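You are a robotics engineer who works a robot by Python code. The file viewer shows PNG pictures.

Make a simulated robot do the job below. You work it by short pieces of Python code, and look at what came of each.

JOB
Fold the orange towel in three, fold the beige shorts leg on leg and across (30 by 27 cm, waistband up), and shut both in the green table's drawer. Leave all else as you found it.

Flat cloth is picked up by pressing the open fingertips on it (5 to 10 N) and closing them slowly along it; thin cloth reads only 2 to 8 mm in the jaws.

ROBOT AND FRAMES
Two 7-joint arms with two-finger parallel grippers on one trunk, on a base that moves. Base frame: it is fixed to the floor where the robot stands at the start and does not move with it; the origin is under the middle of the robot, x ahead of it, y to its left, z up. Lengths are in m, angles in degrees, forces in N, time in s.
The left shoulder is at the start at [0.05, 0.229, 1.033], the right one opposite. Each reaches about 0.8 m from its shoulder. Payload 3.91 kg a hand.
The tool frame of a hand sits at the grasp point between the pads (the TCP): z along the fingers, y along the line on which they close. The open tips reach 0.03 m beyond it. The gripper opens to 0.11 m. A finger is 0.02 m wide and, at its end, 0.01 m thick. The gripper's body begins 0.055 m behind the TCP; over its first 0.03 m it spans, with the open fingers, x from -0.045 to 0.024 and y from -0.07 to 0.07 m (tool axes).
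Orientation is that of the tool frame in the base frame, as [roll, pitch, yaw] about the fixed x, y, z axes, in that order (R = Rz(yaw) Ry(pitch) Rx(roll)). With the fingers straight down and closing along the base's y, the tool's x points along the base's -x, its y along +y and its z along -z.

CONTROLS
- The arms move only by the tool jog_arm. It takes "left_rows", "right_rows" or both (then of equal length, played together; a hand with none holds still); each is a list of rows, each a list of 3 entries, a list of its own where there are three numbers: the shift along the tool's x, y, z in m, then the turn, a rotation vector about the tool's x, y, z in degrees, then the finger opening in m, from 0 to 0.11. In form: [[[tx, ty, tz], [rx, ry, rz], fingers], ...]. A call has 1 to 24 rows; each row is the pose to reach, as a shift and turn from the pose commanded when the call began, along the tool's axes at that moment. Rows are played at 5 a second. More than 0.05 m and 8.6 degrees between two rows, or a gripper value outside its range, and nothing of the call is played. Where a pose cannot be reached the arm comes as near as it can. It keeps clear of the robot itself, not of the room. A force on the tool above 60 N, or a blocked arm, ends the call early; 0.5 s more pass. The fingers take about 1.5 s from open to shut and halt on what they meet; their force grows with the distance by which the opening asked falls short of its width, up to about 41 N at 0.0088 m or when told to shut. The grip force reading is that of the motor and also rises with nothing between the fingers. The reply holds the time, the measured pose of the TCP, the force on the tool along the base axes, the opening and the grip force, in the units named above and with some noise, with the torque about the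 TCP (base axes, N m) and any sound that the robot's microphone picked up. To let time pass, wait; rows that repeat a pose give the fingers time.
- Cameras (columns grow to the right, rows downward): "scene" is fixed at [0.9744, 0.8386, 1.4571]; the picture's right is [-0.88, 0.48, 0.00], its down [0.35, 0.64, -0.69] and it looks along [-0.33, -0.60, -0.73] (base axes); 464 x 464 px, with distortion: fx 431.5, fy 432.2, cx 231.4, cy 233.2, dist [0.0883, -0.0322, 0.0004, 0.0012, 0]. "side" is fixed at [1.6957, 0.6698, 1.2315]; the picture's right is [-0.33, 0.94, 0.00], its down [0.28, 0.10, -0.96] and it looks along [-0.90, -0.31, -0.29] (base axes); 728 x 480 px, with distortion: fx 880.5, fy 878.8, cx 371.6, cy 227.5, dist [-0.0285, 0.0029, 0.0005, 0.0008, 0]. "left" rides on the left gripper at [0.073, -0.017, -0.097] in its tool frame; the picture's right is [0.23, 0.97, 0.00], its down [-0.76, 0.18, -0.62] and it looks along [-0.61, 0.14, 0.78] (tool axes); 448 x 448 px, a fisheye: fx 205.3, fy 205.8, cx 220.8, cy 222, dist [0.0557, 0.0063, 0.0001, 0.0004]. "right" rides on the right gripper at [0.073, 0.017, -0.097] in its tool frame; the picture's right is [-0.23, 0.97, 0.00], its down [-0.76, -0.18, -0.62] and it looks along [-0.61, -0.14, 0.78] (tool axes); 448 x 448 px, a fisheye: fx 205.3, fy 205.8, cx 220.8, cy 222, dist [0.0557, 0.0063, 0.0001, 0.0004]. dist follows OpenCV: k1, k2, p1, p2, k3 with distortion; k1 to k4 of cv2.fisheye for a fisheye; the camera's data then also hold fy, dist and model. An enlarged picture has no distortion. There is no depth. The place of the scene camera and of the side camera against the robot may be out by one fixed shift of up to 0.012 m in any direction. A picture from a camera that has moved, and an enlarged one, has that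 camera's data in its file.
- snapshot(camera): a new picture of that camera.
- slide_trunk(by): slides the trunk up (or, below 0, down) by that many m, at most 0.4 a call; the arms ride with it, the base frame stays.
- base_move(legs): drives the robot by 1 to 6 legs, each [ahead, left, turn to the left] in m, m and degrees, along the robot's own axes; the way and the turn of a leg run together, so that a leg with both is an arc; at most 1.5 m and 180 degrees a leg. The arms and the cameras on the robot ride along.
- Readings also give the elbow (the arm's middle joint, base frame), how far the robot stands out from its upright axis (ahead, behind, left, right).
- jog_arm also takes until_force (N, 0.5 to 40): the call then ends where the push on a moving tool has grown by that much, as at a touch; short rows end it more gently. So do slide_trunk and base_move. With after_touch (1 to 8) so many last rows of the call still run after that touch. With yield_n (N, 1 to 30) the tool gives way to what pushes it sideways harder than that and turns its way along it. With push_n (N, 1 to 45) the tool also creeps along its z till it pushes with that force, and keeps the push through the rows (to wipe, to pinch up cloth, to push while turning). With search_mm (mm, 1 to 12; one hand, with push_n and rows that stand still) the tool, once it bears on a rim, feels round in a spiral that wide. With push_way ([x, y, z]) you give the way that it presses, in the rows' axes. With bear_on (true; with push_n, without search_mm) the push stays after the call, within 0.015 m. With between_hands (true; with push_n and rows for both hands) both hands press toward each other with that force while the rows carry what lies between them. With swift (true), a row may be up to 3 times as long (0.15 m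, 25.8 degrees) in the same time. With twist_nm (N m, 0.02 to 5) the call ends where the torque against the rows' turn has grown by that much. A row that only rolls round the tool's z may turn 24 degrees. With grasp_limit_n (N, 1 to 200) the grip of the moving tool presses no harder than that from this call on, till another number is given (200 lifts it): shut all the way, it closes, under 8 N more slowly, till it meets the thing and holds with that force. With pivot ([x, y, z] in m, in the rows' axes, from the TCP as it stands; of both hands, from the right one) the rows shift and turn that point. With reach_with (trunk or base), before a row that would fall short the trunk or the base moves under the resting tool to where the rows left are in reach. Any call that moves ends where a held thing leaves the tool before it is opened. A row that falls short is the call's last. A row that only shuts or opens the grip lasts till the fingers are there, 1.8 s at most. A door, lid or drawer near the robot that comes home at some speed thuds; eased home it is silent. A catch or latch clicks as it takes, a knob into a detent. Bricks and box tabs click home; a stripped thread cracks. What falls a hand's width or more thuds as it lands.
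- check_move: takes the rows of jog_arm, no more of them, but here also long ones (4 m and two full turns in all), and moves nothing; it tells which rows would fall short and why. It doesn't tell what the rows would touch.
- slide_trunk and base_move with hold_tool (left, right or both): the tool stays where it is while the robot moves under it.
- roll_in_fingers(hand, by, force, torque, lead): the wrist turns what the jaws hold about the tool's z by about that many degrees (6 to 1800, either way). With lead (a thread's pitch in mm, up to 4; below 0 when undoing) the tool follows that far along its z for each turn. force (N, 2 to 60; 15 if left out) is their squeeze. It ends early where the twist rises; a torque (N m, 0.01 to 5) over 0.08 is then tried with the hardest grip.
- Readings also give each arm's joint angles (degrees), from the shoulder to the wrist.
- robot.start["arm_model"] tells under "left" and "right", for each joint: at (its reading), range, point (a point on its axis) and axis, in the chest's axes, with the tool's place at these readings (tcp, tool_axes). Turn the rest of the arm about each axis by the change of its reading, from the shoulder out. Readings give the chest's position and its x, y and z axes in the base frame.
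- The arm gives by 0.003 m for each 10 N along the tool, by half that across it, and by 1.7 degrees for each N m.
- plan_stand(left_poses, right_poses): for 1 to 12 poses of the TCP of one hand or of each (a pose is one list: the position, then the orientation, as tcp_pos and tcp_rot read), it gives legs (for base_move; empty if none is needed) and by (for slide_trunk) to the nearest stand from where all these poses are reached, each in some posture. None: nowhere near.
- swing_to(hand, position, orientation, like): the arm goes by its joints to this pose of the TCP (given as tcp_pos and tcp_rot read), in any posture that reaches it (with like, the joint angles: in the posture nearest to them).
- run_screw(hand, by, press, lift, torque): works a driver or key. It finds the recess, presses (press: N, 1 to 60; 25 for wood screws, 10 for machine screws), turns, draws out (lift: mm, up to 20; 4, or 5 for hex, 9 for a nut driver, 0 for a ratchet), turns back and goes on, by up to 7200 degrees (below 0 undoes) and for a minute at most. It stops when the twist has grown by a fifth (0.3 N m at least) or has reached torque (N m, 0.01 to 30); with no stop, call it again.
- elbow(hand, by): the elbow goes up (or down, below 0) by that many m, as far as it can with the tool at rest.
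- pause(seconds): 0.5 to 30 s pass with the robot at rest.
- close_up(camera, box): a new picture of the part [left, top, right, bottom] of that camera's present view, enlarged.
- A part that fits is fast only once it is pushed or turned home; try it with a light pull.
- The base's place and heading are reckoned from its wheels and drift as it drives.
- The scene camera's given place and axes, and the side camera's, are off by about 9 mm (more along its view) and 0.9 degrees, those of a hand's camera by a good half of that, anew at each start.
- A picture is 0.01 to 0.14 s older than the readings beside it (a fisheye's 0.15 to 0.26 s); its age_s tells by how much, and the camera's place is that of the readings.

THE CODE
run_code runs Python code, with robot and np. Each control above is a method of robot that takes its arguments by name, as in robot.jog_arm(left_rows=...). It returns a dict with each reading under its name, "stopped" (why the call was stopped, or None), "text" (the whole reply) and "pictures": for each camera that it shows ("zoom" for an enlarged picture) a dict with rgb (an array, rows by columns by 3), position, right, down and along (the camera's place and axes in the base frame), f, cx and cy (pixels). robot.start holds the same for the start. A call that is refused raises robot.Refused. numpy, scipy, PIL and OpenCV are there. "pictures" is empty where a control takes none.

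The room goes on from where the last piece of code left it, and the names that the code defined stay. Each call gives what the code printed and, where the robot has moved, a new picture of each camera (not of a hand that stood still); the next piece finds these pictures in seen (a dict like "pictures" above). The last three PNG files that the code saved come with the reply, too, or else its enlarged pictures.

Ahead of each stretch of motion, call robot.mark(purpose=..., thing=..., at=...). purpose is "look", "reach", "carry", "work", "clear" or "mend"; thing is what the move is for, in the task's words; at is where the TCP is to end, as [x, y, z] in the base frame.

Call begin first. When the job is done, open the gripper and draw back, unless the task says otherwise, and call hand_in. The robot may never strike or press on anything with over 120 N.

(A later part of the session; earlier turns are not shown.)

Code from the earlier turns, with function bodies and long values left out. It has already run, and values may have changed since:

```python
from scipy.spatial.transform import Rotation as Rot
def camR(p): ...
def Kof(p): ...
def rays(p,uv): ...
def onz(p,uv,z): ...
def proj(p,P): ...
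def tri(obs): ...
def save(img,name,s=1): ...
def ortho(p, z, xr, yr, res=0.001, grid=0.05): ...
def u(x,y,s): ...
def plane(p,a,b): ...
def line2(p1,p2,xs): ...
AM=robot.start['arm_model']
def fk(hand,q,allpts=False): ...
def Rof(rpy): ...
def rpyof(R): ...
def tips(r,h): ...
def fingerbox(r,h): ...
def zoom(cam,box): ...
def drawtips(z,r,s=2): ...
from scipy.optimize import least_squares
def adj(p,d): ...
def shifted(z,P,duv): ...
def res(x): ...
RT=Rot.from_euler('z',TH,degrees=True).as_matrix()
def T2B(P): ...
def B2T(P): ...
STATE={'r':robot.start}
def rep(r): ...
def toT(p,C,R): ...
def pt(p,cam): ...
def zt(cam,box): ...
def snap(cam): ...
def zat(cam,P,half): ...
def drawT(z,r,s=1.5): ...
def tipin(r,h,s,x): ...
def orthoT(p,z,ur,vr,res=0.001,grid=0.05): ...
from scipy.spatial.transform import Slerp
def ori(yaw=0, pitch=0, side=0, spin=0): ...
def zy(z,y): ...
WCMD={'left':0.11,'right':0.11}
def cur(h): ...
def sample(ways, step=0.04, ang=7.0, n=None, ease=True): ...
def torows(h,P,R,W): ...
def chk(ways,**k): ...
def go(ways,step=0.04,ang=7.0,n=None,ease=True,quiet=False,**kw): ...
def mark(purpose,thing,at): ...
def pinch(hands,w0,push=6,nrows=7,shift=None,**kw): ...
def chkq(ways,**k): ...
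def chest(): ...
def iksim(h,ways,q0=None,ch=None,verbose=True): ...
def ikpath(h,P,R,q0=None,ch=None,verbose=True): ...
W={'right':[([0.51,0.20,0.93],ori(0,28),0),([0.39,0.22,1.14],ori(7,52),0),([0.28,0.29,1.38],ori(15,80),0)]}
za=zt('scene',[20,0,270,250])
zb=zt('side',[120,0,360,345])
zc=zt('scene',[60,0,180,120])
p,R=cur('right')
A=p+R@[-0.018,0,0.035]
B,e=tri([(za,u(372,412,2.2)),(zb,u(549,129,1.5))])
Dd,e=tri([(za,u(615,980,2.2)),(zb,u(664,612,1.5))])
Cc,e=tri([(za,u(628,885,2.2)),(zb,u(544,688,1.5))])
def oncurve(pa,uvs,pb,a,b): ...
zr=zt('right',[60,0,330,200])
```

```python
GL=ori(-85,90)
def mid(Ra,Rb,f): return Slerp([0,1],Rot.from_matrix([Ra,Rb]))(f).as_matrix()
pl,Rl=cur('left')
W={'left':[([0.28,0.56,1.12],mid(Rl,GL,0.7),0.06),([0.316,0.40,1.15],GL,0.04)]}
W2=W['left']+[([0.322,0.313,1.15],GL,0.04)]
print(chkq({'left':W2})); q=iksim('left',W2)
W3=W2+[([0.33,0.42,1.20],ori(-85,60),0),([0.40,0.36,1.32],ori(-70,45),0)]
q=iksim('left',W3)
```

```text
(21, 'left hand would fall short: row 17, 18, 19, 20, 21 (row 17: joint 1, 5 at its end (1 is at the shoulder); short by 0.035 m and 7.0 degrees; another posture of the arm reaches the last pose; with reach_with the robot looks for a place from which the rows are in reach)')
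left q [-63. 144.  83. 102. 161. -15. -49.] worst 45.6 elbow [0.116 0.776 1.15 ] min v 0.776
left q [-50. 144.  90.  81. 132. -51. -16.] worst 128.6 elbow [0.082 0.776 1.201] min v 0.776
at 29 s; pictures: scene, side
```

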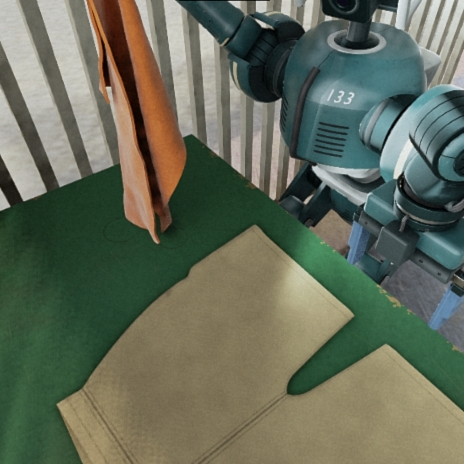

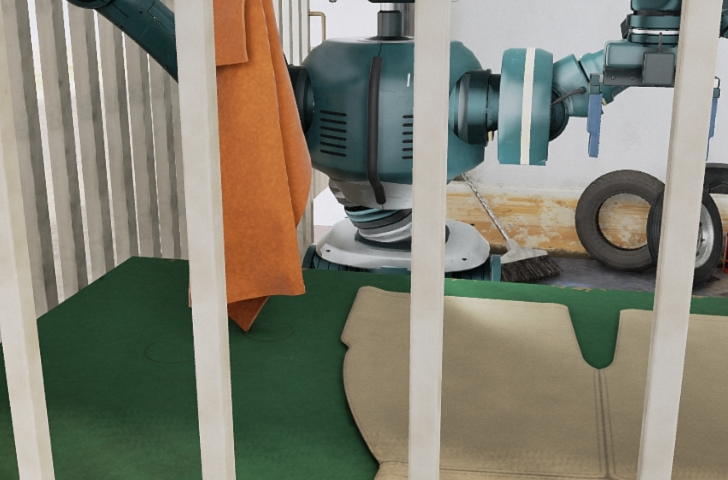

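```python
def iksol(h,p,R,seed,ch=None,wq=0.05):
    c,Rc_=chest() if ch is None else ch; lim=np.array(AM[h]['range'])
    tp=(np.array(p)-c)@Rc_; tR=Rc_.T@R; seed=np.array(seed,float)
    def f(x):
        pp,Rr_=fk(h,x); return np.r_[(pp-tp)*1000,Rot.from_matrix(tR.T@Rr_).as_rotvec()*200,(x-seed)*wq]
    s=least_squares(f,np.clip(seed,lim[:,0]+3.1,lim[:,1]-3.1),bounds=(lim[:,0]+3,lim[:,1]-3),max_nfev=100)
    return s.x,np.linalg.norm(s.fun[:6]),c+Rc_@fk(h,s.x,True)[2][3]
def simway(h,q0,ways,ch=None):
    c,Rc_=chest() if ch is None else ch
    p,R=fk(h,q0); p=c+Rc_@p; R=Rc_@R; q=np.array(q0,float)
    for w in ways:
        n=max(2,int(np.linalg.norm(np.array(w[0])-p)/0.04),int(np.degrees(Rot.from_matrix(R.T@w[1]).magnitude())/8))
        s=np.linspace(0,1,n+1)[1:]
        q=ikpath(h,p+s[:,None]*(np.array(w[0])-p),Slerp([0,1],Rot.from_matrix([R,w[1]]))(s),q,(c,Rc_))
        p=np.array(w[0]);R=w[1]
for seed in ([70,40,-70,90,-60,30,60],[70,40,-70,90,120,-30,-120],[70,40,-70,90,0,30,60],[70,40,-70,90,60,-30,0]):
    print(iksol('left',[0.316,0.40,1.15],GL,seed))
```

```text
(array([ 91.9596,  43.0067, -71.3107,  97.1842, -25.6743,  35.6933,
       125.1688]), np.float64(0.07712190694444204), array([0.1198, 0.8076, 1.0476]))
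(array([ 91.9623,  42.9966, -71.3059,  97.1699, 154.3346, -35.7005,
       -54.8368]), np.float64(0.07710329763063517), array([0.1199, 0.8076, 1.0477]))
(array([106.2723,  44.642 , -90.8202,  97.1909,  -1.0864,  33.1662,
       106.5839]), np.float64(0.09192878719176387), array([0.1058, 0.8135, 1.0985]))
(array([ 67.7962,  27.6315, -33.8587,  97.1967, 113.7769, -54.4772,
       -29.5882]), np.float64(0.09903573172555345), array([0.1465, 0.7442, 0.9427]))
at 29 s; pictures: none, as the robot has not moved
```

```python
qL,_,el=iksol('left',[0.316,0.40,1.15],GL,[75,33,-45,97,127,-47,-38]); print(qL,el)
c,Rch=chest()
for dz,dv,du in ((0.0,0,0),(0.15,0,0),(0.15,0.06,0)):
    ch=(c+[du,dv,dz],Rch); print('--',dz,dv,du)
    WL=[([0.322,0.313,1.15],GL),([0.36,0.42,1.22],ori(-75,70)),([0.44,0.365,1.335],ori(-65,55)),([0.28,0.365,1.17],ori(-75,45)),([0.13,0.365,1.0],ori(-85,35)),([0.28,0.365,0.85],ori(-90,35))]
    simway('left',qL,WL,ch)
    WR=[([0.28,0.29,1.38],ori(15,80)),([0.32,0.22,1.36],ori(35,75)),([0.44,0.10,1.335],ori(45,70)),([0.28,0.10,1.17],ori(45,50)),([0.13,0.10,1.0],ori(40,25)),([0.28,0.10,0.85],ori(30,15))]
    simway('right',STATE['r']['right_joint angles'],WR,ch)
```

```text
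[ 74.7931  34.7874 -46.0327  97.1725 126.0233 -46.1549 -35.862 ] [0.1381 0.7753 0.9775]
-- 0.0 0 0
left q [ 80.  24. -54.  92. 119. -39. -32.] worst 0.0 elbow [0.169 0.72  0.994] min v 0.72
left q [101.  31. -57.  78. 119. -64. -22.] worst 0.0 elbow [0.148 0.756 1.094] min v 0.741
left q [128.  -7. -53.   8. 101. -83. -35.] worst 27.3 elbow [0.118 0.559 1.229] min v 0.559
left q [103.  22. -55.  88. 104. -84.  -0.] worst 0.7 elbow [0.165 0.71  1.11 ] min v 0.556
left q [ 90.  30. -62. 129.  98. -78.  16.] worst 0.0 elbow [0.159 0.749 1.041] min v 0.724
left q [ 73.  28. -73. 101.  90. -68. -23.] worst 0.0 elbow [0.152 0.741 0.955] min v 0.741
right q [ 137.   33.  -72.   94. -109.   79. -126.] worst 0.0 elbow [0.067 0.    1.237] min v -0.001
right q [ 125.   44.  -62.   86.  -88.   70. -159.] worst 0.0 elbow [ 0.078 -0.05   1.175] min v -0.05
right q [ 114.   45.  -58.   72.  -90.   67. -169.] worst 76.7 elbow [ 0.094 -0.057  1.136] min v -0.057
right q [  79.   47.  -12.  104.  -90.  111. -169.] worst 65.8 elbow [ 0.104 -0.071  1.011] min v -0.079
right q [  38.   67.    9.  139.  -73.  112. -159.] worst 7.9 elbow [-0.023 -0.137  0.954] min v -0.137
right q [  40.   52.  -26.  116. -112.  104. -169.] worst 0.0 elbow [ 0.028 -0.089  0.893] min v -0.131
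-- 0.15 0 0
left q [ 59.  25. -54.  96. 118. -36. -50.] worst 0.0 elbow [0.135 0.727 1.046] min v 0.727
left q [ 81.  39. -58.  94. 113. -51. -27.] worst 0.0 elbow [0.131 0.792 1.154] min v 0.757
left q [108.  13. -66.  52. 107. -71. -21.] worst 0.0 elbow [0.171 0.66  1.285] min v 0.66
left q [ 95.  33. -73. 106. 100. -62.  -1.] worst 0.0 elbow [0.149 0.764 1.212] min v 0.693
left q [ 82.  35. -89. 134.  74. -58.  15.] worst 0.0 elbow [0.143 0.773 1.148] min v 0.773
left q [ 68.  27. -93.  91.  88. -47. -33.] worst 0.0 elbow [0.146 0.734 1.076] min v 0.734
right q [ 126.   43.  -77.  123. -123.   78. -107.] worst 0.0 elbow [ 0.081 -0.046  1.326] min v -0.046
right q [ 114.   61.  -72.  114.  -97.   52. -147.] worst 0.0 elbow [ 0.04  -0.11   1.257] min v -0.11
right q [ 101.   59.  -66.   92.  -90.   51. -169.] worst 62.5 elbow [ 0.058 -0.106  1.224] min v -0.113
right q [  49.   71.  -18.  124.  -90.   76. -169.] worst 56.0 elbow [-0.018 -0.141  1.128] min v -0.141
right q [ -63.   87.   62.  141.  -92.   70. -169.] worst 30.6 elbow [-0.107 -0.161  1.174] min v -0.161
right q [ -63.  138.   20.  109.  -95.   23. -148.] worst 2.2 elbow [ 0.106 -0.051  1.273] min v -0.16
-- 0.15 0.06 0
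left q [ 63.  17. -59.  91. 114. -31. -47.] worst 0.0 elbow [0.154 0.744 1.054] min v 0.744
left q [ 85.  32. -65.  93. 108. -46. -21.] worst 0.0 elbow [0.154 0.819 1.169] min v 0.778
left q [110.   4. -69.  44. 108. -68. -20.] worst 0.0 elbow [0.172 0.672 1.296] min v 0.672
left q [ 99.  24. -79. 101.  98. -58.   4.] worst 0.0 elbow [0.169 0.777 1.233] min v 0.708
left q [ 88.  22. -94. 127.  72. -54.  24.] worst 0.0 elbow [0.176 0.769 1.173] min v 0.769
left q [ 72.  17. -98.  85.  89. -43. -27.] worst 0.0 elbow [0.168 0.741 1.086] min v 0.741
right q [ 124.   55.  -75.  126. -119.   73. -115.] worst 0.0 elbow [ 0.047 -0.031  1.297] min v -0.031
right q [ 113.   69.  -71.  112.  -86.   51. -161.] worst 0.0 elbow [ 0.006 -0.071  1.239] min v -0.071
right q [ 100.   64.  -65.   92.  -90.   51. -169.] worst 83.4 elbow [ 0.037 -0.06   1.218] min v -0.06
right q [  37.   73.   -3.  122.  -90.   80. -169.] worst 78.1 elbow [-0.039 -0.085  1.121] min v -0.085
right q [ -63.   79.   65.  141.  -96.   76. -169.] worst 58.8 elbow [-0.141 -0.098  1.158] min v -0.1
right q [ -60.  130.   16.  105.  -83.   23. -169.] worst 29.5 elbow [ 0.075 -0.022  1.267] min v -0.1
at 29 s; pictures: none, as the robot has not moved
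```

```python
PRE=[0.312,0.42,1.15]
qL,_,el=iksol('left',PRE,GL,[75,33,-45,97,127,-47,-38]); print(qL,el)
q0=np.array(STATE['r']['left_joint angles'])
for s in np.linspace(0,1,9):
    p,R,pts=fk('left',q0+(qL-q0)*s,True); print((c+Rch@p).round(3),(Rch@R)[:,2].round(2),(c+Rch@pts[3]).round(2))
```

```text
[ 73.4797  37.4541 -44.0949  98.296  127.8682 -47.8641 -36.6932] [0.1289 0.7876 0.9744]
[0.161 0.74  1.052] [-0.01  0.   -1.  ] [-0.1   0.87  1.2 ]
[0.178 0.751 1.043] [ 0.13 -0.24 -0.96] [-0.12  0.9   1.15]
[0.201 0.75  1.034] [ 0.26 -0.45 -0.85] [-0.12  0.91  1.09]
[0.231 0.733 1.03 ] [ 0.35 -0.63 -0.7 ] [-0.1   0.92  1.04]
[0.264 0.699 1.035] [ 0.38 -0.77 -0.51] [-0.07  0.91  0.99]
[0.295 0.649 1.051] [ 0.36 -0.87 -0.33] [-0.02  0.89  0.96]
[0.317 0.584 1.078] [ 0.3  -0.94 -0.18] [0.03 0.87 0.95]
[0.325 0.506 1.113] [ 0.2  -0.98 -0.07] [0.08 0.83 0.95]
[0.312 0.42  1.15 ] [ 0.09 -1.    0.  ] [0.13 0.79 0.97]
at 29 s; pictures: none, as the robot has not moved
```

```python
def swing(h,p,R,like):
    return rep(robot.swing_to(hand=h,position=T2B(p).tolist(),orientation=rpyof(RT@R).tolist(),like=[float(a) for a in like]))
mark('reach','orange towel',[0.32,0.313,1.15])
r=swing('left',PRE,GL,qL)
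zl=snap('left'); save(zl['rgb'],'a.png',2)
za=zt('scene',[60,0,200,140]); zb=zt('side',[190,0,410,145]); save(drawT(za,r,2),'b.png'); save(drawT(zb,r,1.5),'c.png')
```

```text
code28:5: UserWarning: Gimbal lock detected. Setting third angle to zero since it is not possible to uniquely determine all angles.
  r=swing('left',PRE,GL,qL)
t 34.1 stopped: None
left T [0.3118 0.4197 1.1502] z [ 0.09 -1.   -0.  ] y [1.   0.09 0.  ] w 0.1099 gf 0.0 F [-3.7, 1.9, -2.7] 
    q [139.0, 36.8, -137.2, 98.5, 51.0, 46.9, 68.9] elbT [0.0602 0.7846 1.2169]
right T [0.2811 0.2887 1.3783] z [ 0.95  0.26 -0.17] y [-0.26  0.96 -0.  ] w 0.0048 gf 40.9 F [-0.2, -0.5, -1.4] 
    q [137.0, 33.0, -71.7, 94.3, -108.8, 79.2, -126.7] elbT [ 0.0672 -0.0016  1.2348]
base T [-0.1673  0.3771] 0.5 chest [0.3617, 0.2444, 1.033]
at 35 s; pictures: scene, left, side, a.png, b.png, c.png
```

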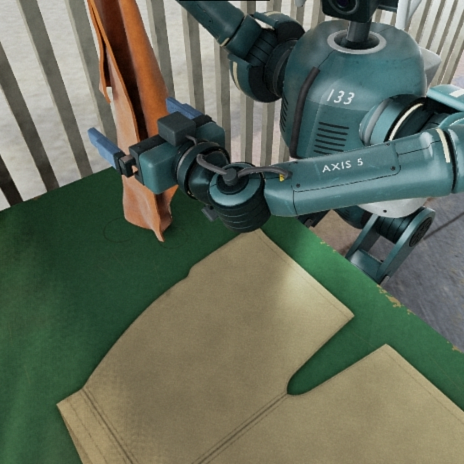

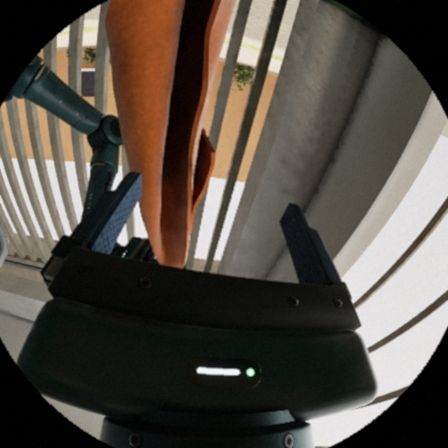

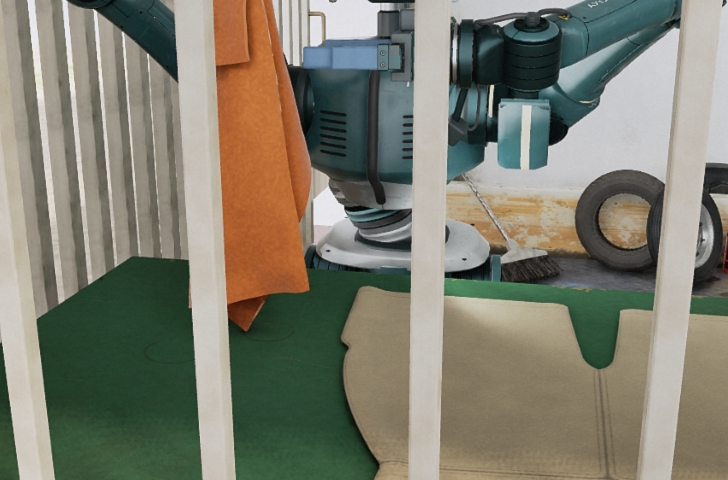

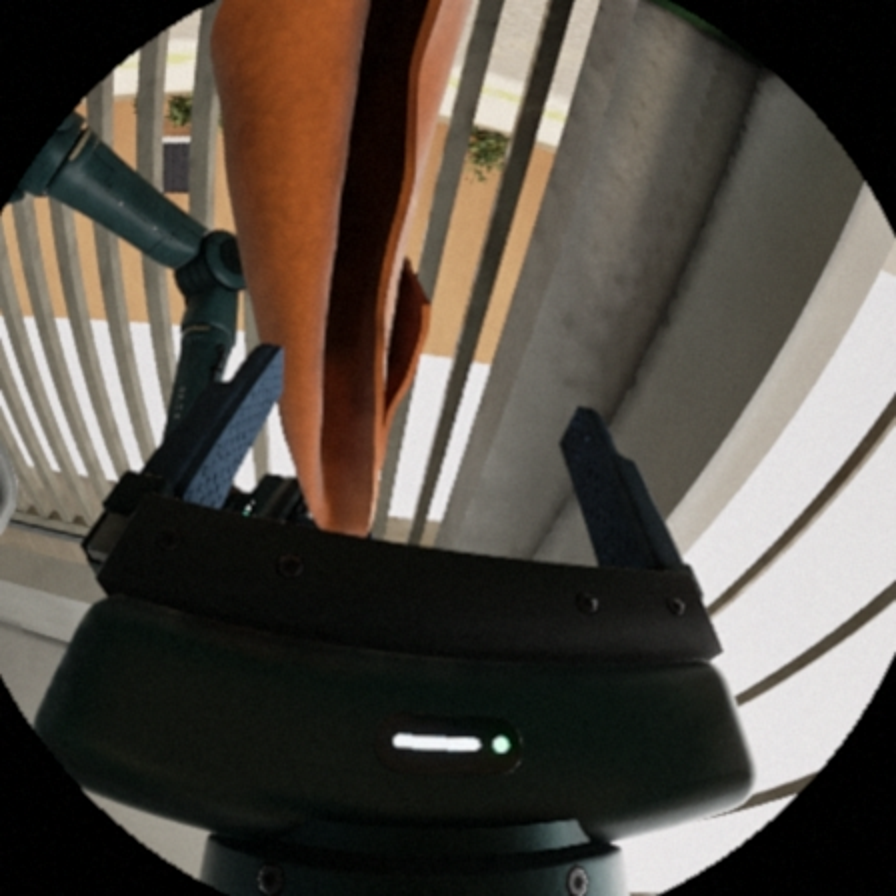

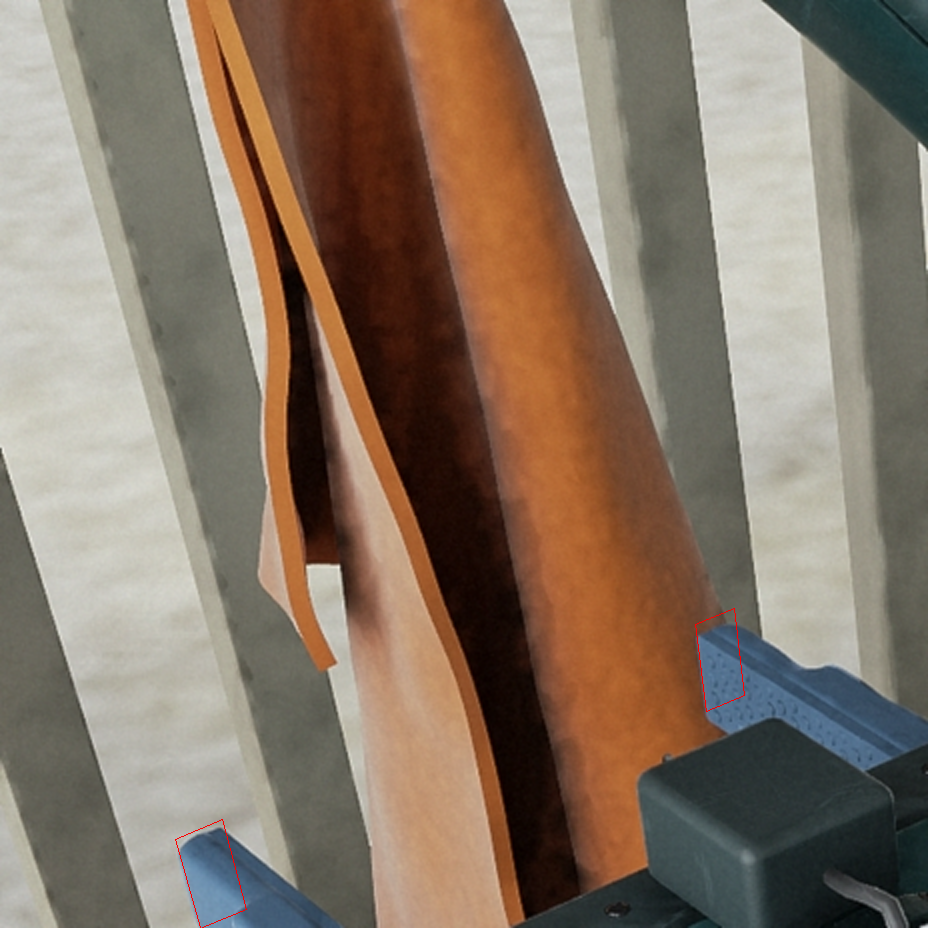

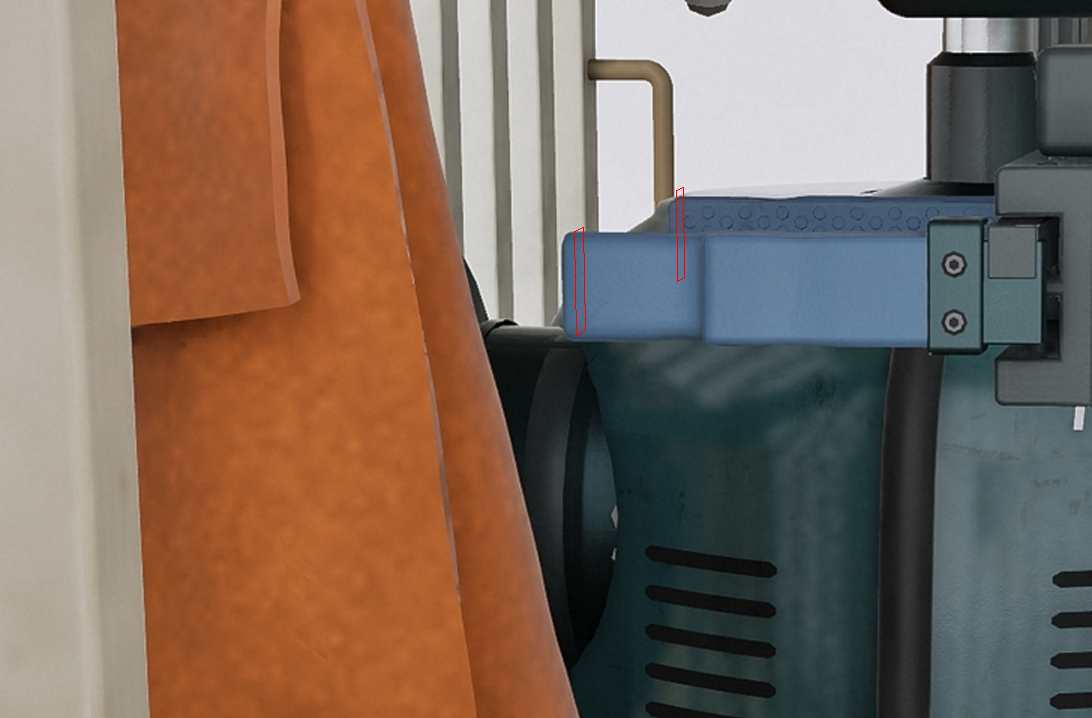

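```python
zl2=zt('left',[160,90,260,230]); save(zl2['rgb'],'a.png',2)
print('B',tri([(za,u(326,667,2)),(zb,u(295,302,1.5))]))
print('B',tri([(zl,u(428,304,2)),(zb,u(295,302,1.5))]))
print('short edge',oncurve(za,[u(326,667,2),u(296,590,2),u(280,480,2),u(277,350,2)],zb,u(292,302,1.5),u(272,10,1.5)))
print('long edge scene',oncurve(za,[u(345,370,2),u(400,500,2),u(450,640,2),u(490,780,2)],zb,u(364,10,1.5),u(455,560,1.5)))
print('long edge left',oncurve(zl,[u(378,400,2),u(382,330,2),u(390,260,2)],zb,u(364,10,1.5),u(455,560,1.5)))
Wg=[([0.322,0.37,1.148],GL,0.04),([0.326,0.315,1.148],GL,0.04)]
print(chkq({'left':Wg}))
WL=[([0.326,0.315,1.148],GL),([0.36,0.42,1.22],ori(-75,70)),([0.40,0.47,1.36],ori(-65,60))]
simway('left',STATE['r']['left_joint angles'],WL)
```

```text
B (array([0.3148, 0.3151, 1.1385]), [0.0006, 0.0006])
B (array([0.3164, 0.3156, 1.1399]), [0.0007, 0.0007])
short edge [[0.3143 0.3139 1.1372]
 [0.317  0.3143 1.1564]
 [0.3144 0.3125 1.1796]
 [0.3077 0.3093 1.2041]]
long edge scene [[0.301  0.3269 1.2044]
 [0.2958 0.3293 1.1762]
 [0.2922 0.3326 1.1445]
 [0.291  0.337  1.1117]]
long edge left [[0.299  0.3276 1.1951]
 [0.2952 0.3326 1.1516]
 [0.2933 0.3371 1.116 ]]
(5, 'every row is in reach')
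left q [ 132.   23. -128.   92.   60.   38.   64.] worst 0.0 elbow [0.108 0.716 1.217] min v 0.716
left q [ 150.   22. -144.   78.   32.   51.  105.] worst 0.0 elbow [0.04  0.716 1.278] min v 0.709
left q [ 136.    3. -144.    8.   16.   91.  137.] worst 3.1 elbow [0.108 0.614 1.247] min v 0.614
at 35 s; pictures: scene, side, a.png
```

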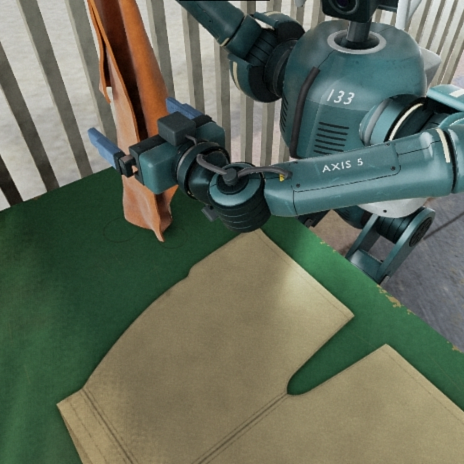

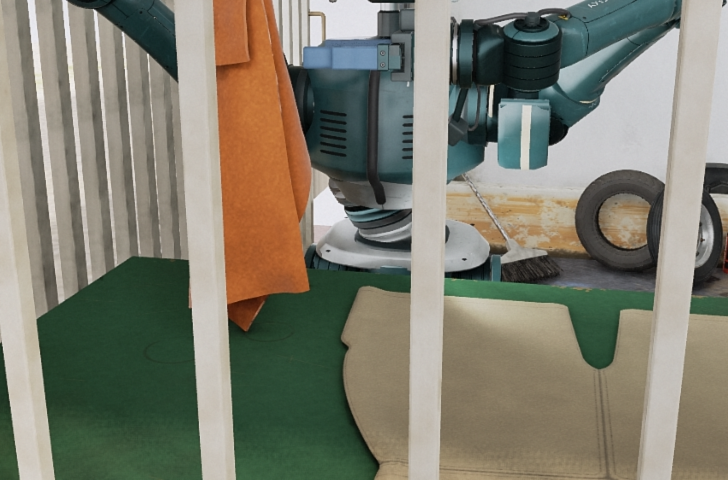

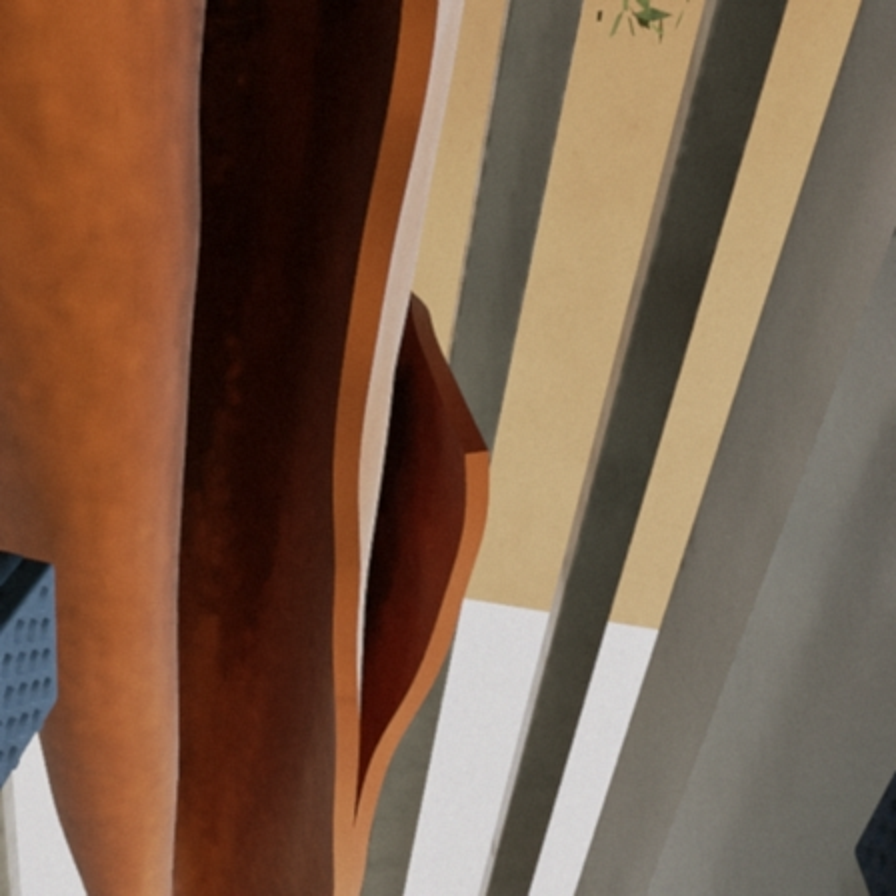

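```python
GL=ori(-88,90)
r=go({'left':[([0.324,0.39,1.152],GL,0.05),([0.327,0.364,1.153],GL,0.036)]},n=7)
zl2=zt('left',[150,110,270,250]); save(zl2['rgb'],'a.png',2)
za=zt('scene',[60,30,200,170]); zb=zt('side',[190,0,410,145]); save(drawT(za,r,2),'b.png'); save(drawT(zb,r,1.2),'c.png')
```

```text
t 36.5 stopped: None
left T [0.3272 0.3645 1.1523] z [ 0.03 -1.    0.  ] y [ 1.    0.03 -0.  ] w 0.0355 gf 0.0 F [-3.7, 1.8, -2.6] 
    q [129.3, 30.6, -125.6, 90.5, 45.6, 44.0, 73.8] elbT [0.1007 0.7542 1.1988]
right T [0.2814 0.2886 1.3781] z [ 0.95  0.26 -0.18] y [-0.26  0.96 -0.  ] w 0.0048 gf 40.7 F [-0.1, -0.5, -1.2] 
    q [137.0, 33.1, -71.7, 94.4, -108.9, 79.2, -126.7] elbT [ 0.0672 -0.0016  1.2348]
base T [-0.1673  0.3771] 0.5 chest [0.3618, 0.2444, 1.0333]
left joints allow a turn about the tool's z of: [320.0, -110.0]
at 37 s; pictures: scene, left, side, a.png, b.png, c.png
```

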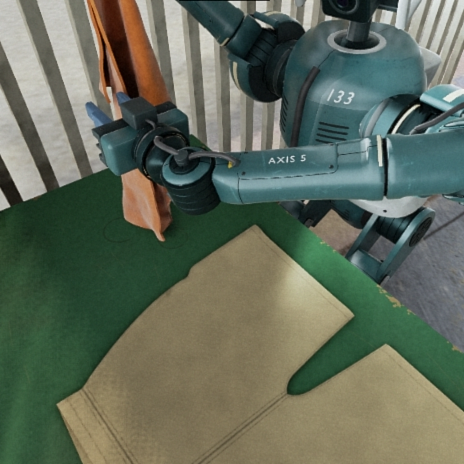

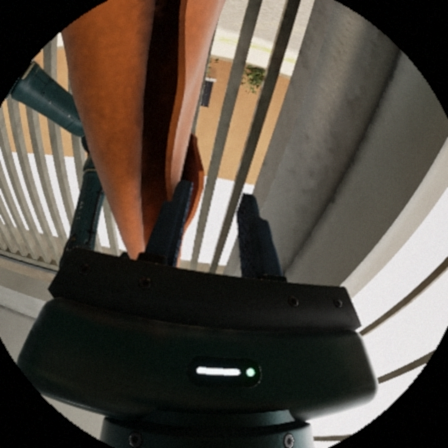

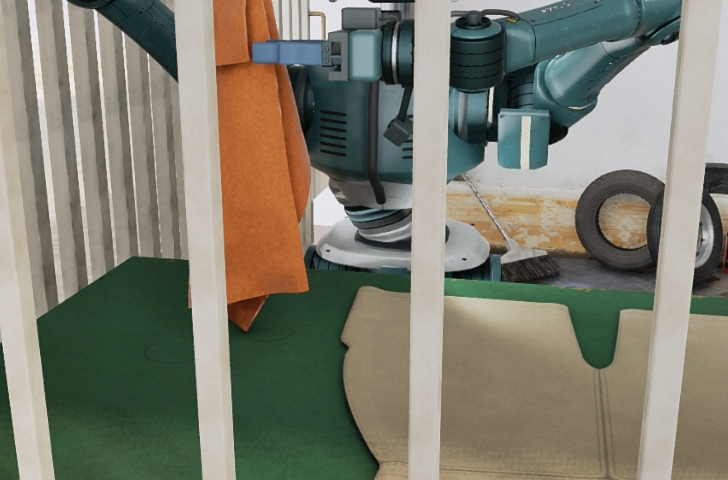

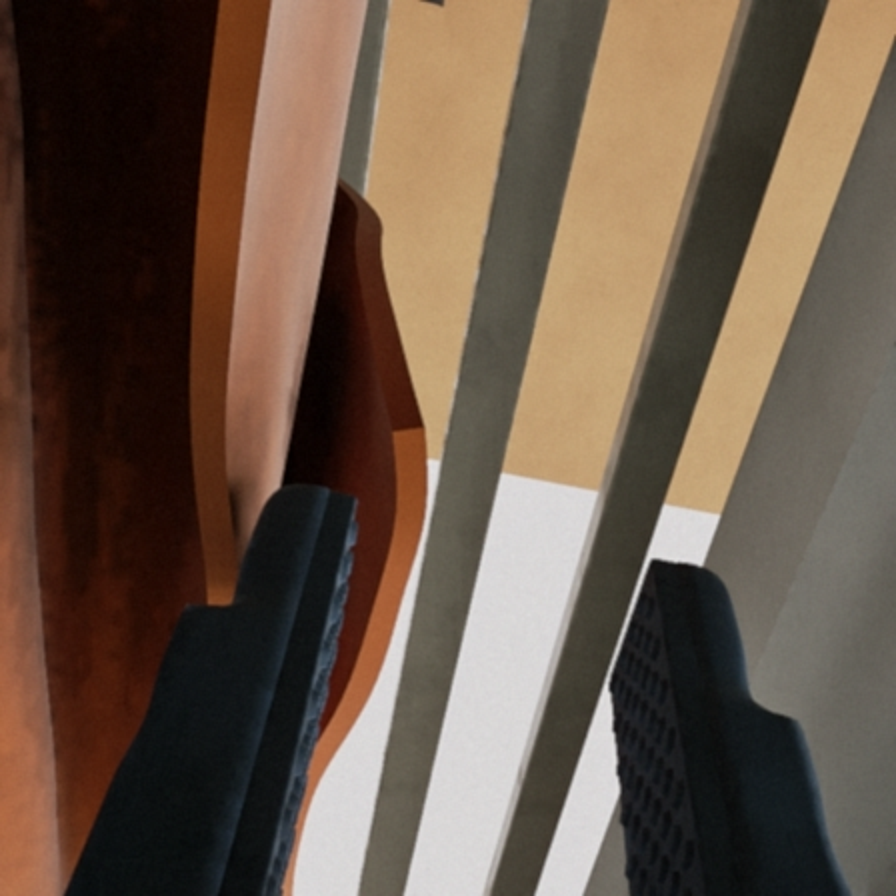

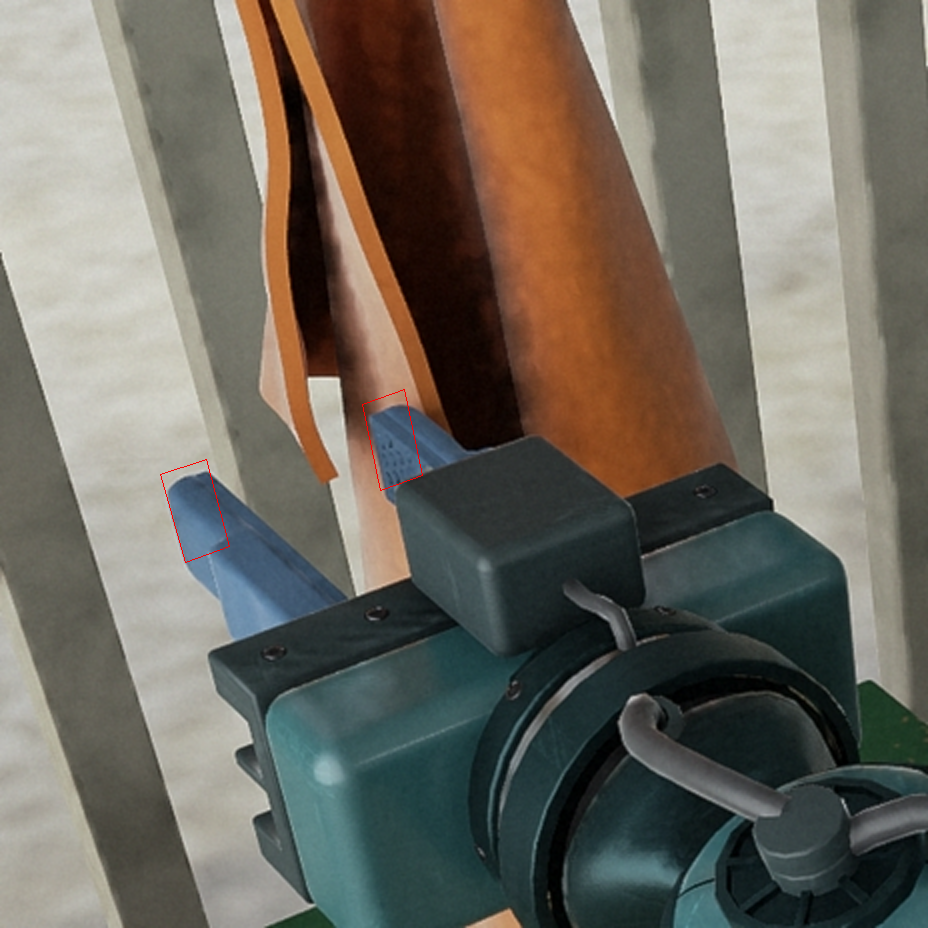

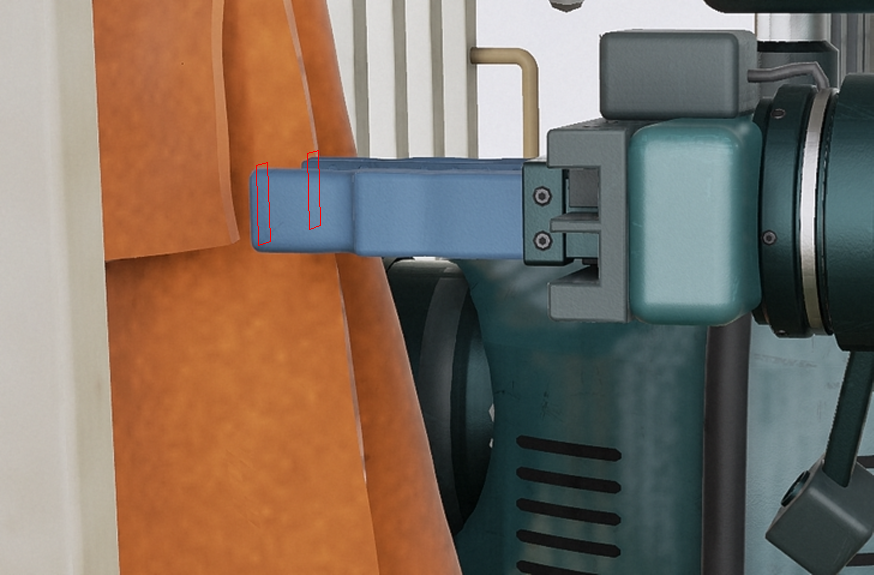

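```python
r=go({'left':[([0.3275,0.316,1.154],GL,0.036)]},n=5,quiet=True)
def grip(d,n=1,**kw):
    r=robot.jog_arm(**{h+'_rows':[[[0,0,0],[0,0,0],float(w)]]*n for h,w in d.items()},**kw); WCMD.update(d); return rep(r)
r=grip({'left':0.0})
zl2=zt('left',[150,110,270,250]); save(zl2['rgb'],'a.png',1.6)
zb=zt('side',[190,0,410,145]); save(zb['rgb'],'c.png',1.2)
```

```text
t 39.4 stopped: None
left T [0.3276 0.3157 1.1539] z [ 0.04 -1.   -0.  ] y [ 1.    0.04 -0.  ] w 0.0026 gf 41.1 F [-3.3, 1.7, -3.1] 
    q [127.0, 24.5, -121.5, 88.2, 47.7, 38.8, 73.2] elbT [0.1179 0.7238 1.1991]
right T [0.2814 0.2886 1.3782] z [ 0.95  0.26 -0.18] y [-0.26  0.96 -0.  ] w 0.0048 gf 41.1 F [0.1, -0.6, -1.4] 
    q [137.0, 33.1, -71.7, 94.4, -108.9, 79.2, -126.7] elbT [ 0.0672 -0.0016  1.2348]
base T [-0.1673  0.3771] 0.5 chest [0.3618, 0.2444, 1.0333]
left joints allow a turn about the tool's z of: [320.0, -110.0]
at 41 s; pictures: scene, left, side, a.png, c.png
```

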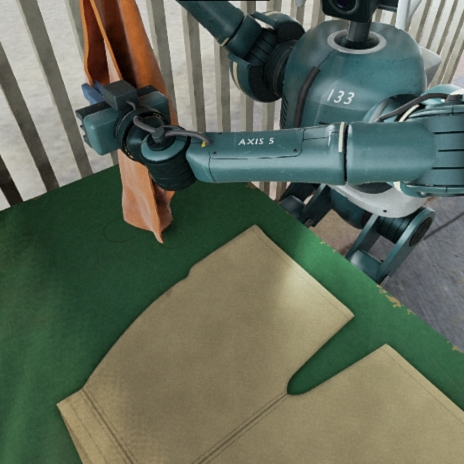

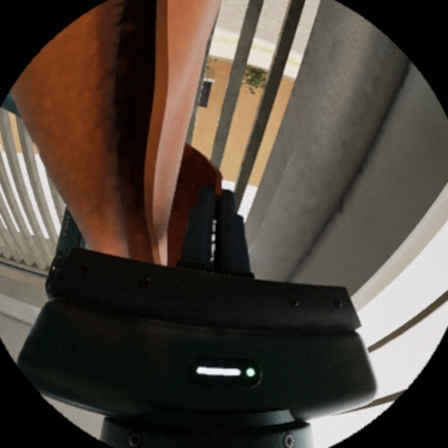

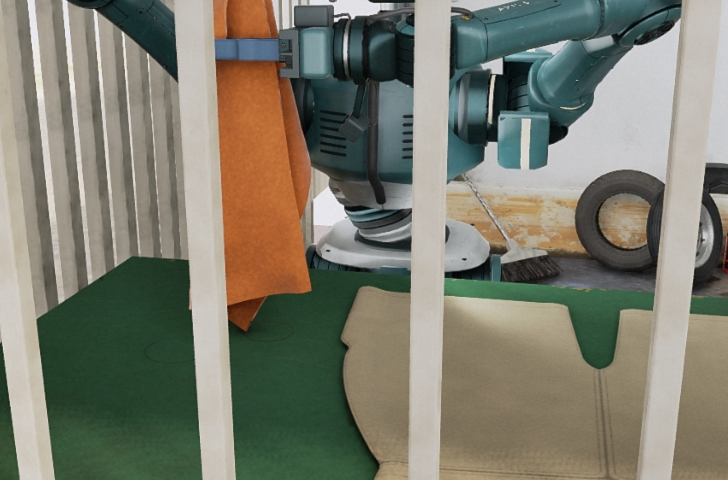

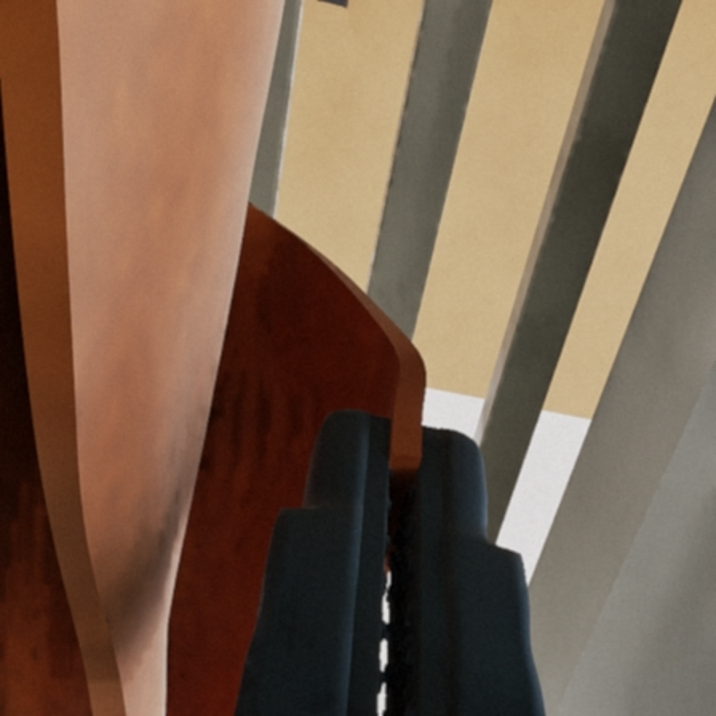

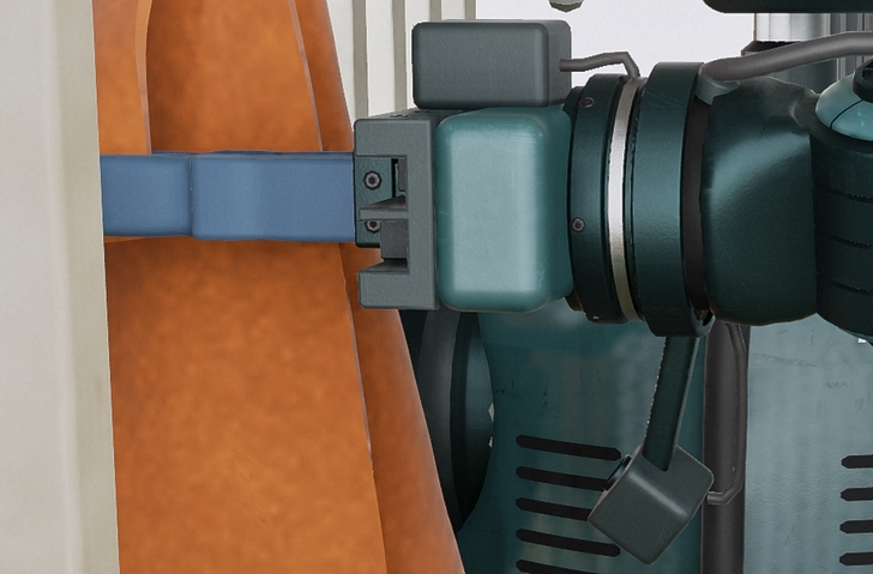

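```python
def stand(uu,vv,hd,z): return (np.array([uu,vv,z]),Rot.from_euler('z',hd,degrees=True).as_matrix())
DP={'left':0.016,'right':0.024}
def pw(h,p,R,w=None): return (np.array(p,float)-R[:,2]*DP[h],R,w)
ch=stand(-0.17,0.45,-10,1.033+0.14)
vl,vr=0.337,0.115
for oL in ([(-70,55),(-65,45),(-60,35),(-60,30),(-70,30)],[(-60,60),(-50,50),(-45,40),(-45,30),(-60,30)]):
    WL=[pw('left',p,ori(*o)) for p,o in zip(([0.42,0.37,1.31],[0.48,vl,1.35],[0.28,vl,1.13],[0.125,vl,0.965],[0.265,vl,0.83]),oL)]
    simway('left',STATE['r']['left_joint angles'],WL,ch); print()
for oR in ([(5,75),(5,70),(5,50),(5,30),(5,20)],[(0,65),(0,55),(0,35),(0,15),(0,15)]):
    WR=[pw('right',p,ori(*o)) for p,o in zip(([0.39,0.19,1.44],[0.48,vr,1.35],[0.28,vr,1.13],[0.125,vr,0.965],[0.265,vr,0.83]),oR)]
    simway('right',STATE['r']['right_joint angles'],WR,ch); print()
```

```text
left q [ 145.   14. -144.   67.   10.   47.  130.] worst 0.0 elbow [0.113 0.696 1.414] min v 0.696
left q [ 125.   -8. -144.    8.   -0.   80.  144.] worst 11.0 elbow [0.167 0.569 1.333] min v 0.569
left q [ 155.    3. -144.  106.  -10.   22.  166.] worst 0.0 elbow [0.062 0.646 1.448] min v 0.611
left q [ 154.  -20. -137.  131.   10.  -14.  166.] worst 0.0 elbow [0.034 0.526 1.424] min v 0.526
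left q [ 107.    2. -144.  100.   51.  -13.   72.] worst 0.1 elbow [0.216 0.616 1.247] min v 0.525

left q [ 150.   16. -144.   79.    6.   31.  139.] worst 0.0 elbow [0.095 0.711 1.425] min v 0.711
left q [ 137.   -2. -144.   36.   -8.   57.  160.] worst 0.0 elbow [0.134 0.606 1.389] min v 0.606
left q [ 158.    2. -144.  111.   -2.   11.  169.] worst 37.7 elbow [0.049 0.643 1.454] min v 0.632
left q [ 153.  -20. -131.  131.   52.  -20.  140.] worst 22.8 elbow [0.038 0.523 1.421] min v 0.523
left q [ 108.    0. -144.  102.   43.  -20.   91.] worst 0.0 elbow [0.213 0.604 1.251] min v 0.529

right q [ 123.   39.  -76.   86. -110.   65. -141.] worst 0.0 elbow [0.013 0.002 1.316] min v 0.002
right q [ 112.   39.  -78.   71. -106.   54. -157.] worst 0.0 elbow [ 0.039 -0.001  1.272] min v -0.004
right q [ 103.   73.  -85.  126. -109.   64. -136.] worst 0.0 elbow [-0.107 -0.089  1.2  ] min v -0.089
right q [  93.   90.  -98.  141. -108.   64. -141.] worst 23.0 elbow [-0.197 -0.093  1.171] min v -0.095
right q [  80.   58. -104.  107. -117.   55. -136.] worst 0.0 elbow [-0.03  -0.064  1.138] min v -0.095

right q [ 127.   32.  -77.   76. -105.   76. -143.] worst 0.0 elbow [0.024 0.031 1.341] min v 0.027
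right q [ 117.   28.  -79.   54. -101.   71. -162.] worst 0.0 elbow [0.064 0.047 1.306] min v 0.031
right q [ 107.   63.  -85.  116.  -98.   80. -136.] worst 0.0 elbow [-0.061 -0.074  1.221] min v -0.074
right q [  95.   81.  -96.  139. -101.   79. -131.] worst 0.0 elbow [-0.146 -0.095  1.177] min v -0.095
right q [  80.   55. -102.  104. -112.   61. -134.] worst 0.0 elbow [-0.017 -0.057  1.135] min v -0.091
at 41 s; pictures: none, as the robot has not moved
```

```python
mark('carry','orange towel',[0.28,0.29,1.50])
r=robot.slide_trunk(by=0.13); STATE['r']=r; print(r['stopped'])
r=rep(robot.base_move(legs=[[-0.008,0.0724,-10.5]]))
```

```text
the arm was blocked (trunk on something outside, left, 0.71 m up); the commanded pose is now the measured one
t 49.7 stopped: stopped in leg 1: the robot was blocked (no touch is felt but through what it carries); the commanded pose is now the measured one
left T [0.3223 0.3128 1.2278] z [-0.01 -1.   -0.  ] y [ 1.   -0.01 -0.01] w 0.0026 gf 40.6 F [-3.6, 1.9, -2.6] 
    q [128.9, 24.1, -122.6, 87.7, 48.9, 39.6, 74.0] elbT [0.1285 0.7277 1.271 ]
right T [0.2754 0.2866 1.4513] z [ 0.96  0.21 -0.18] y [-0.22  0.98 -0.  ] w 0.0048 gf 41.0 F [0.1, -0.6, -1.4] 
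    q [137.6, 32.4, -71.5, 92.2, -108.0, 79.0, -128.3] elbT [0.0469 0.0108 1.302 ]
base T [-0.1652  0.3989] -2.3999999999999995 chest [0.3577, 0.2645, 1.0972]
the trunk leant on something, up to 24 N|hardest press of base, trunk or arm so far: 96 N|stops so far: 2|stopped in leg 1: the robot was blocked (no touch is felt but through what it carries); the commanded pose is now the measured one
at 50 s; hardest press of base, trunk or arm so far: 96 N; pictures: scene, right, left, side
```

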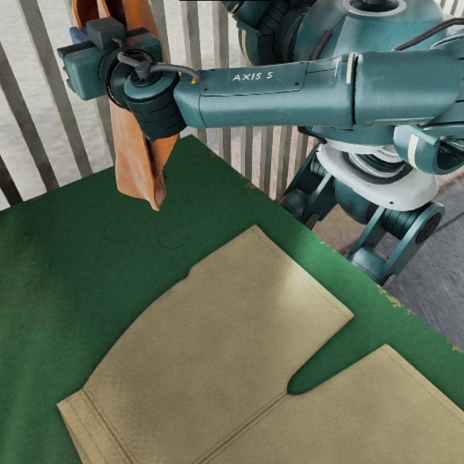

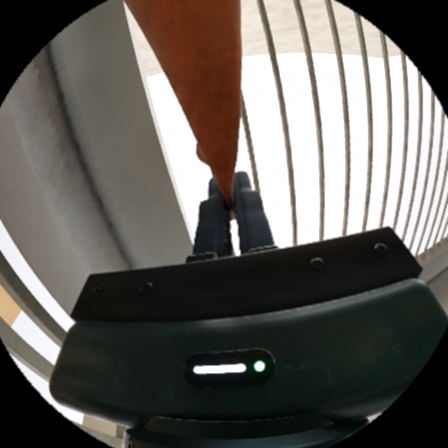

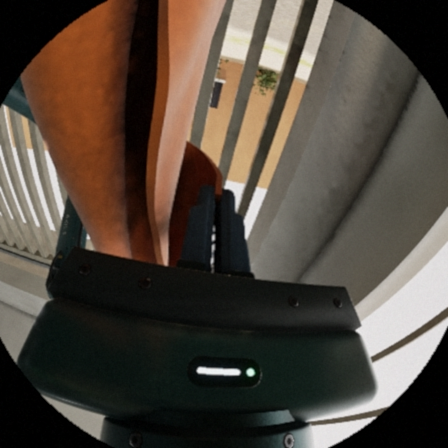

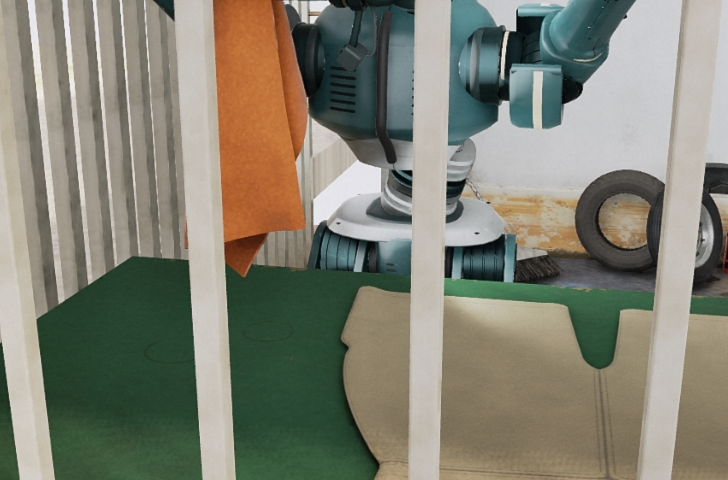

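```python
print(r['text'])
za=zt('scene',[270,130,464,324]); zb=zt('side',[300,130,540,300]); save(za['rgb'],'a.png',2); save(zb['rgb'],'b.png',1.5)
```

```text
t: 49.7
left_tcp_pos: [0.8539, 0.2412, 1.2278]
left_tcp_rot: [-104.1, 89.7, 172.7]
left_force: [-3.6, 1.9, -2.6]
left_moment: [-0.36, -0.02, 0.5]
left_width: 0.0026
left_gripper_force: 40.6
left_joint angles: [128.9, 24.1, -122.6, 87.7, 48.9, 39.6, 74.0]
left_elbow: [0.609, 0.6281, 1.271]
right_tcp_pos: [0.8107, 0.2093, 1.4513]
right_tcp_rot: [-179.7, 79.9, -159.8]
right_force: [0.1, -0.6, -1.4]
right_moment: [0.11, 0.01, -0.02]
right_width: 0.0048
right_gripper_force: 41.0
right_joint angles: [137.6, 32.4, -71.5, 92.2, -108.0, 79.0, -128.3]
right_elbow: [0.6191, -0.0933, 1.302]
the trunk leant on something, up to 24 N
trunk travel left (down, up): [-0.317, 0.186]
robot x, y, heading: [0.3595, 0.2647, 4.9]
stands out: [0.55, 0.3, 0.41, 0.45]
chest position: [0.3577, 0.2645, 1.0972]
chest axes: [[0.9962, 0.0875, -0.0001], [-0.0875, 0.9962, 0.0], [0.0001, 0.0, 1.0]]
hardest press of base, trunk or arm so far: 96 N
stops so far: 2
stopped in leg 1: the robot was blocked (no touch is felt but through what it carries); the commanded pose is now the measured one
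at 53 s; hardest press of base, trunk or arm so far: 96 N; pictures: a.png, b.png
```

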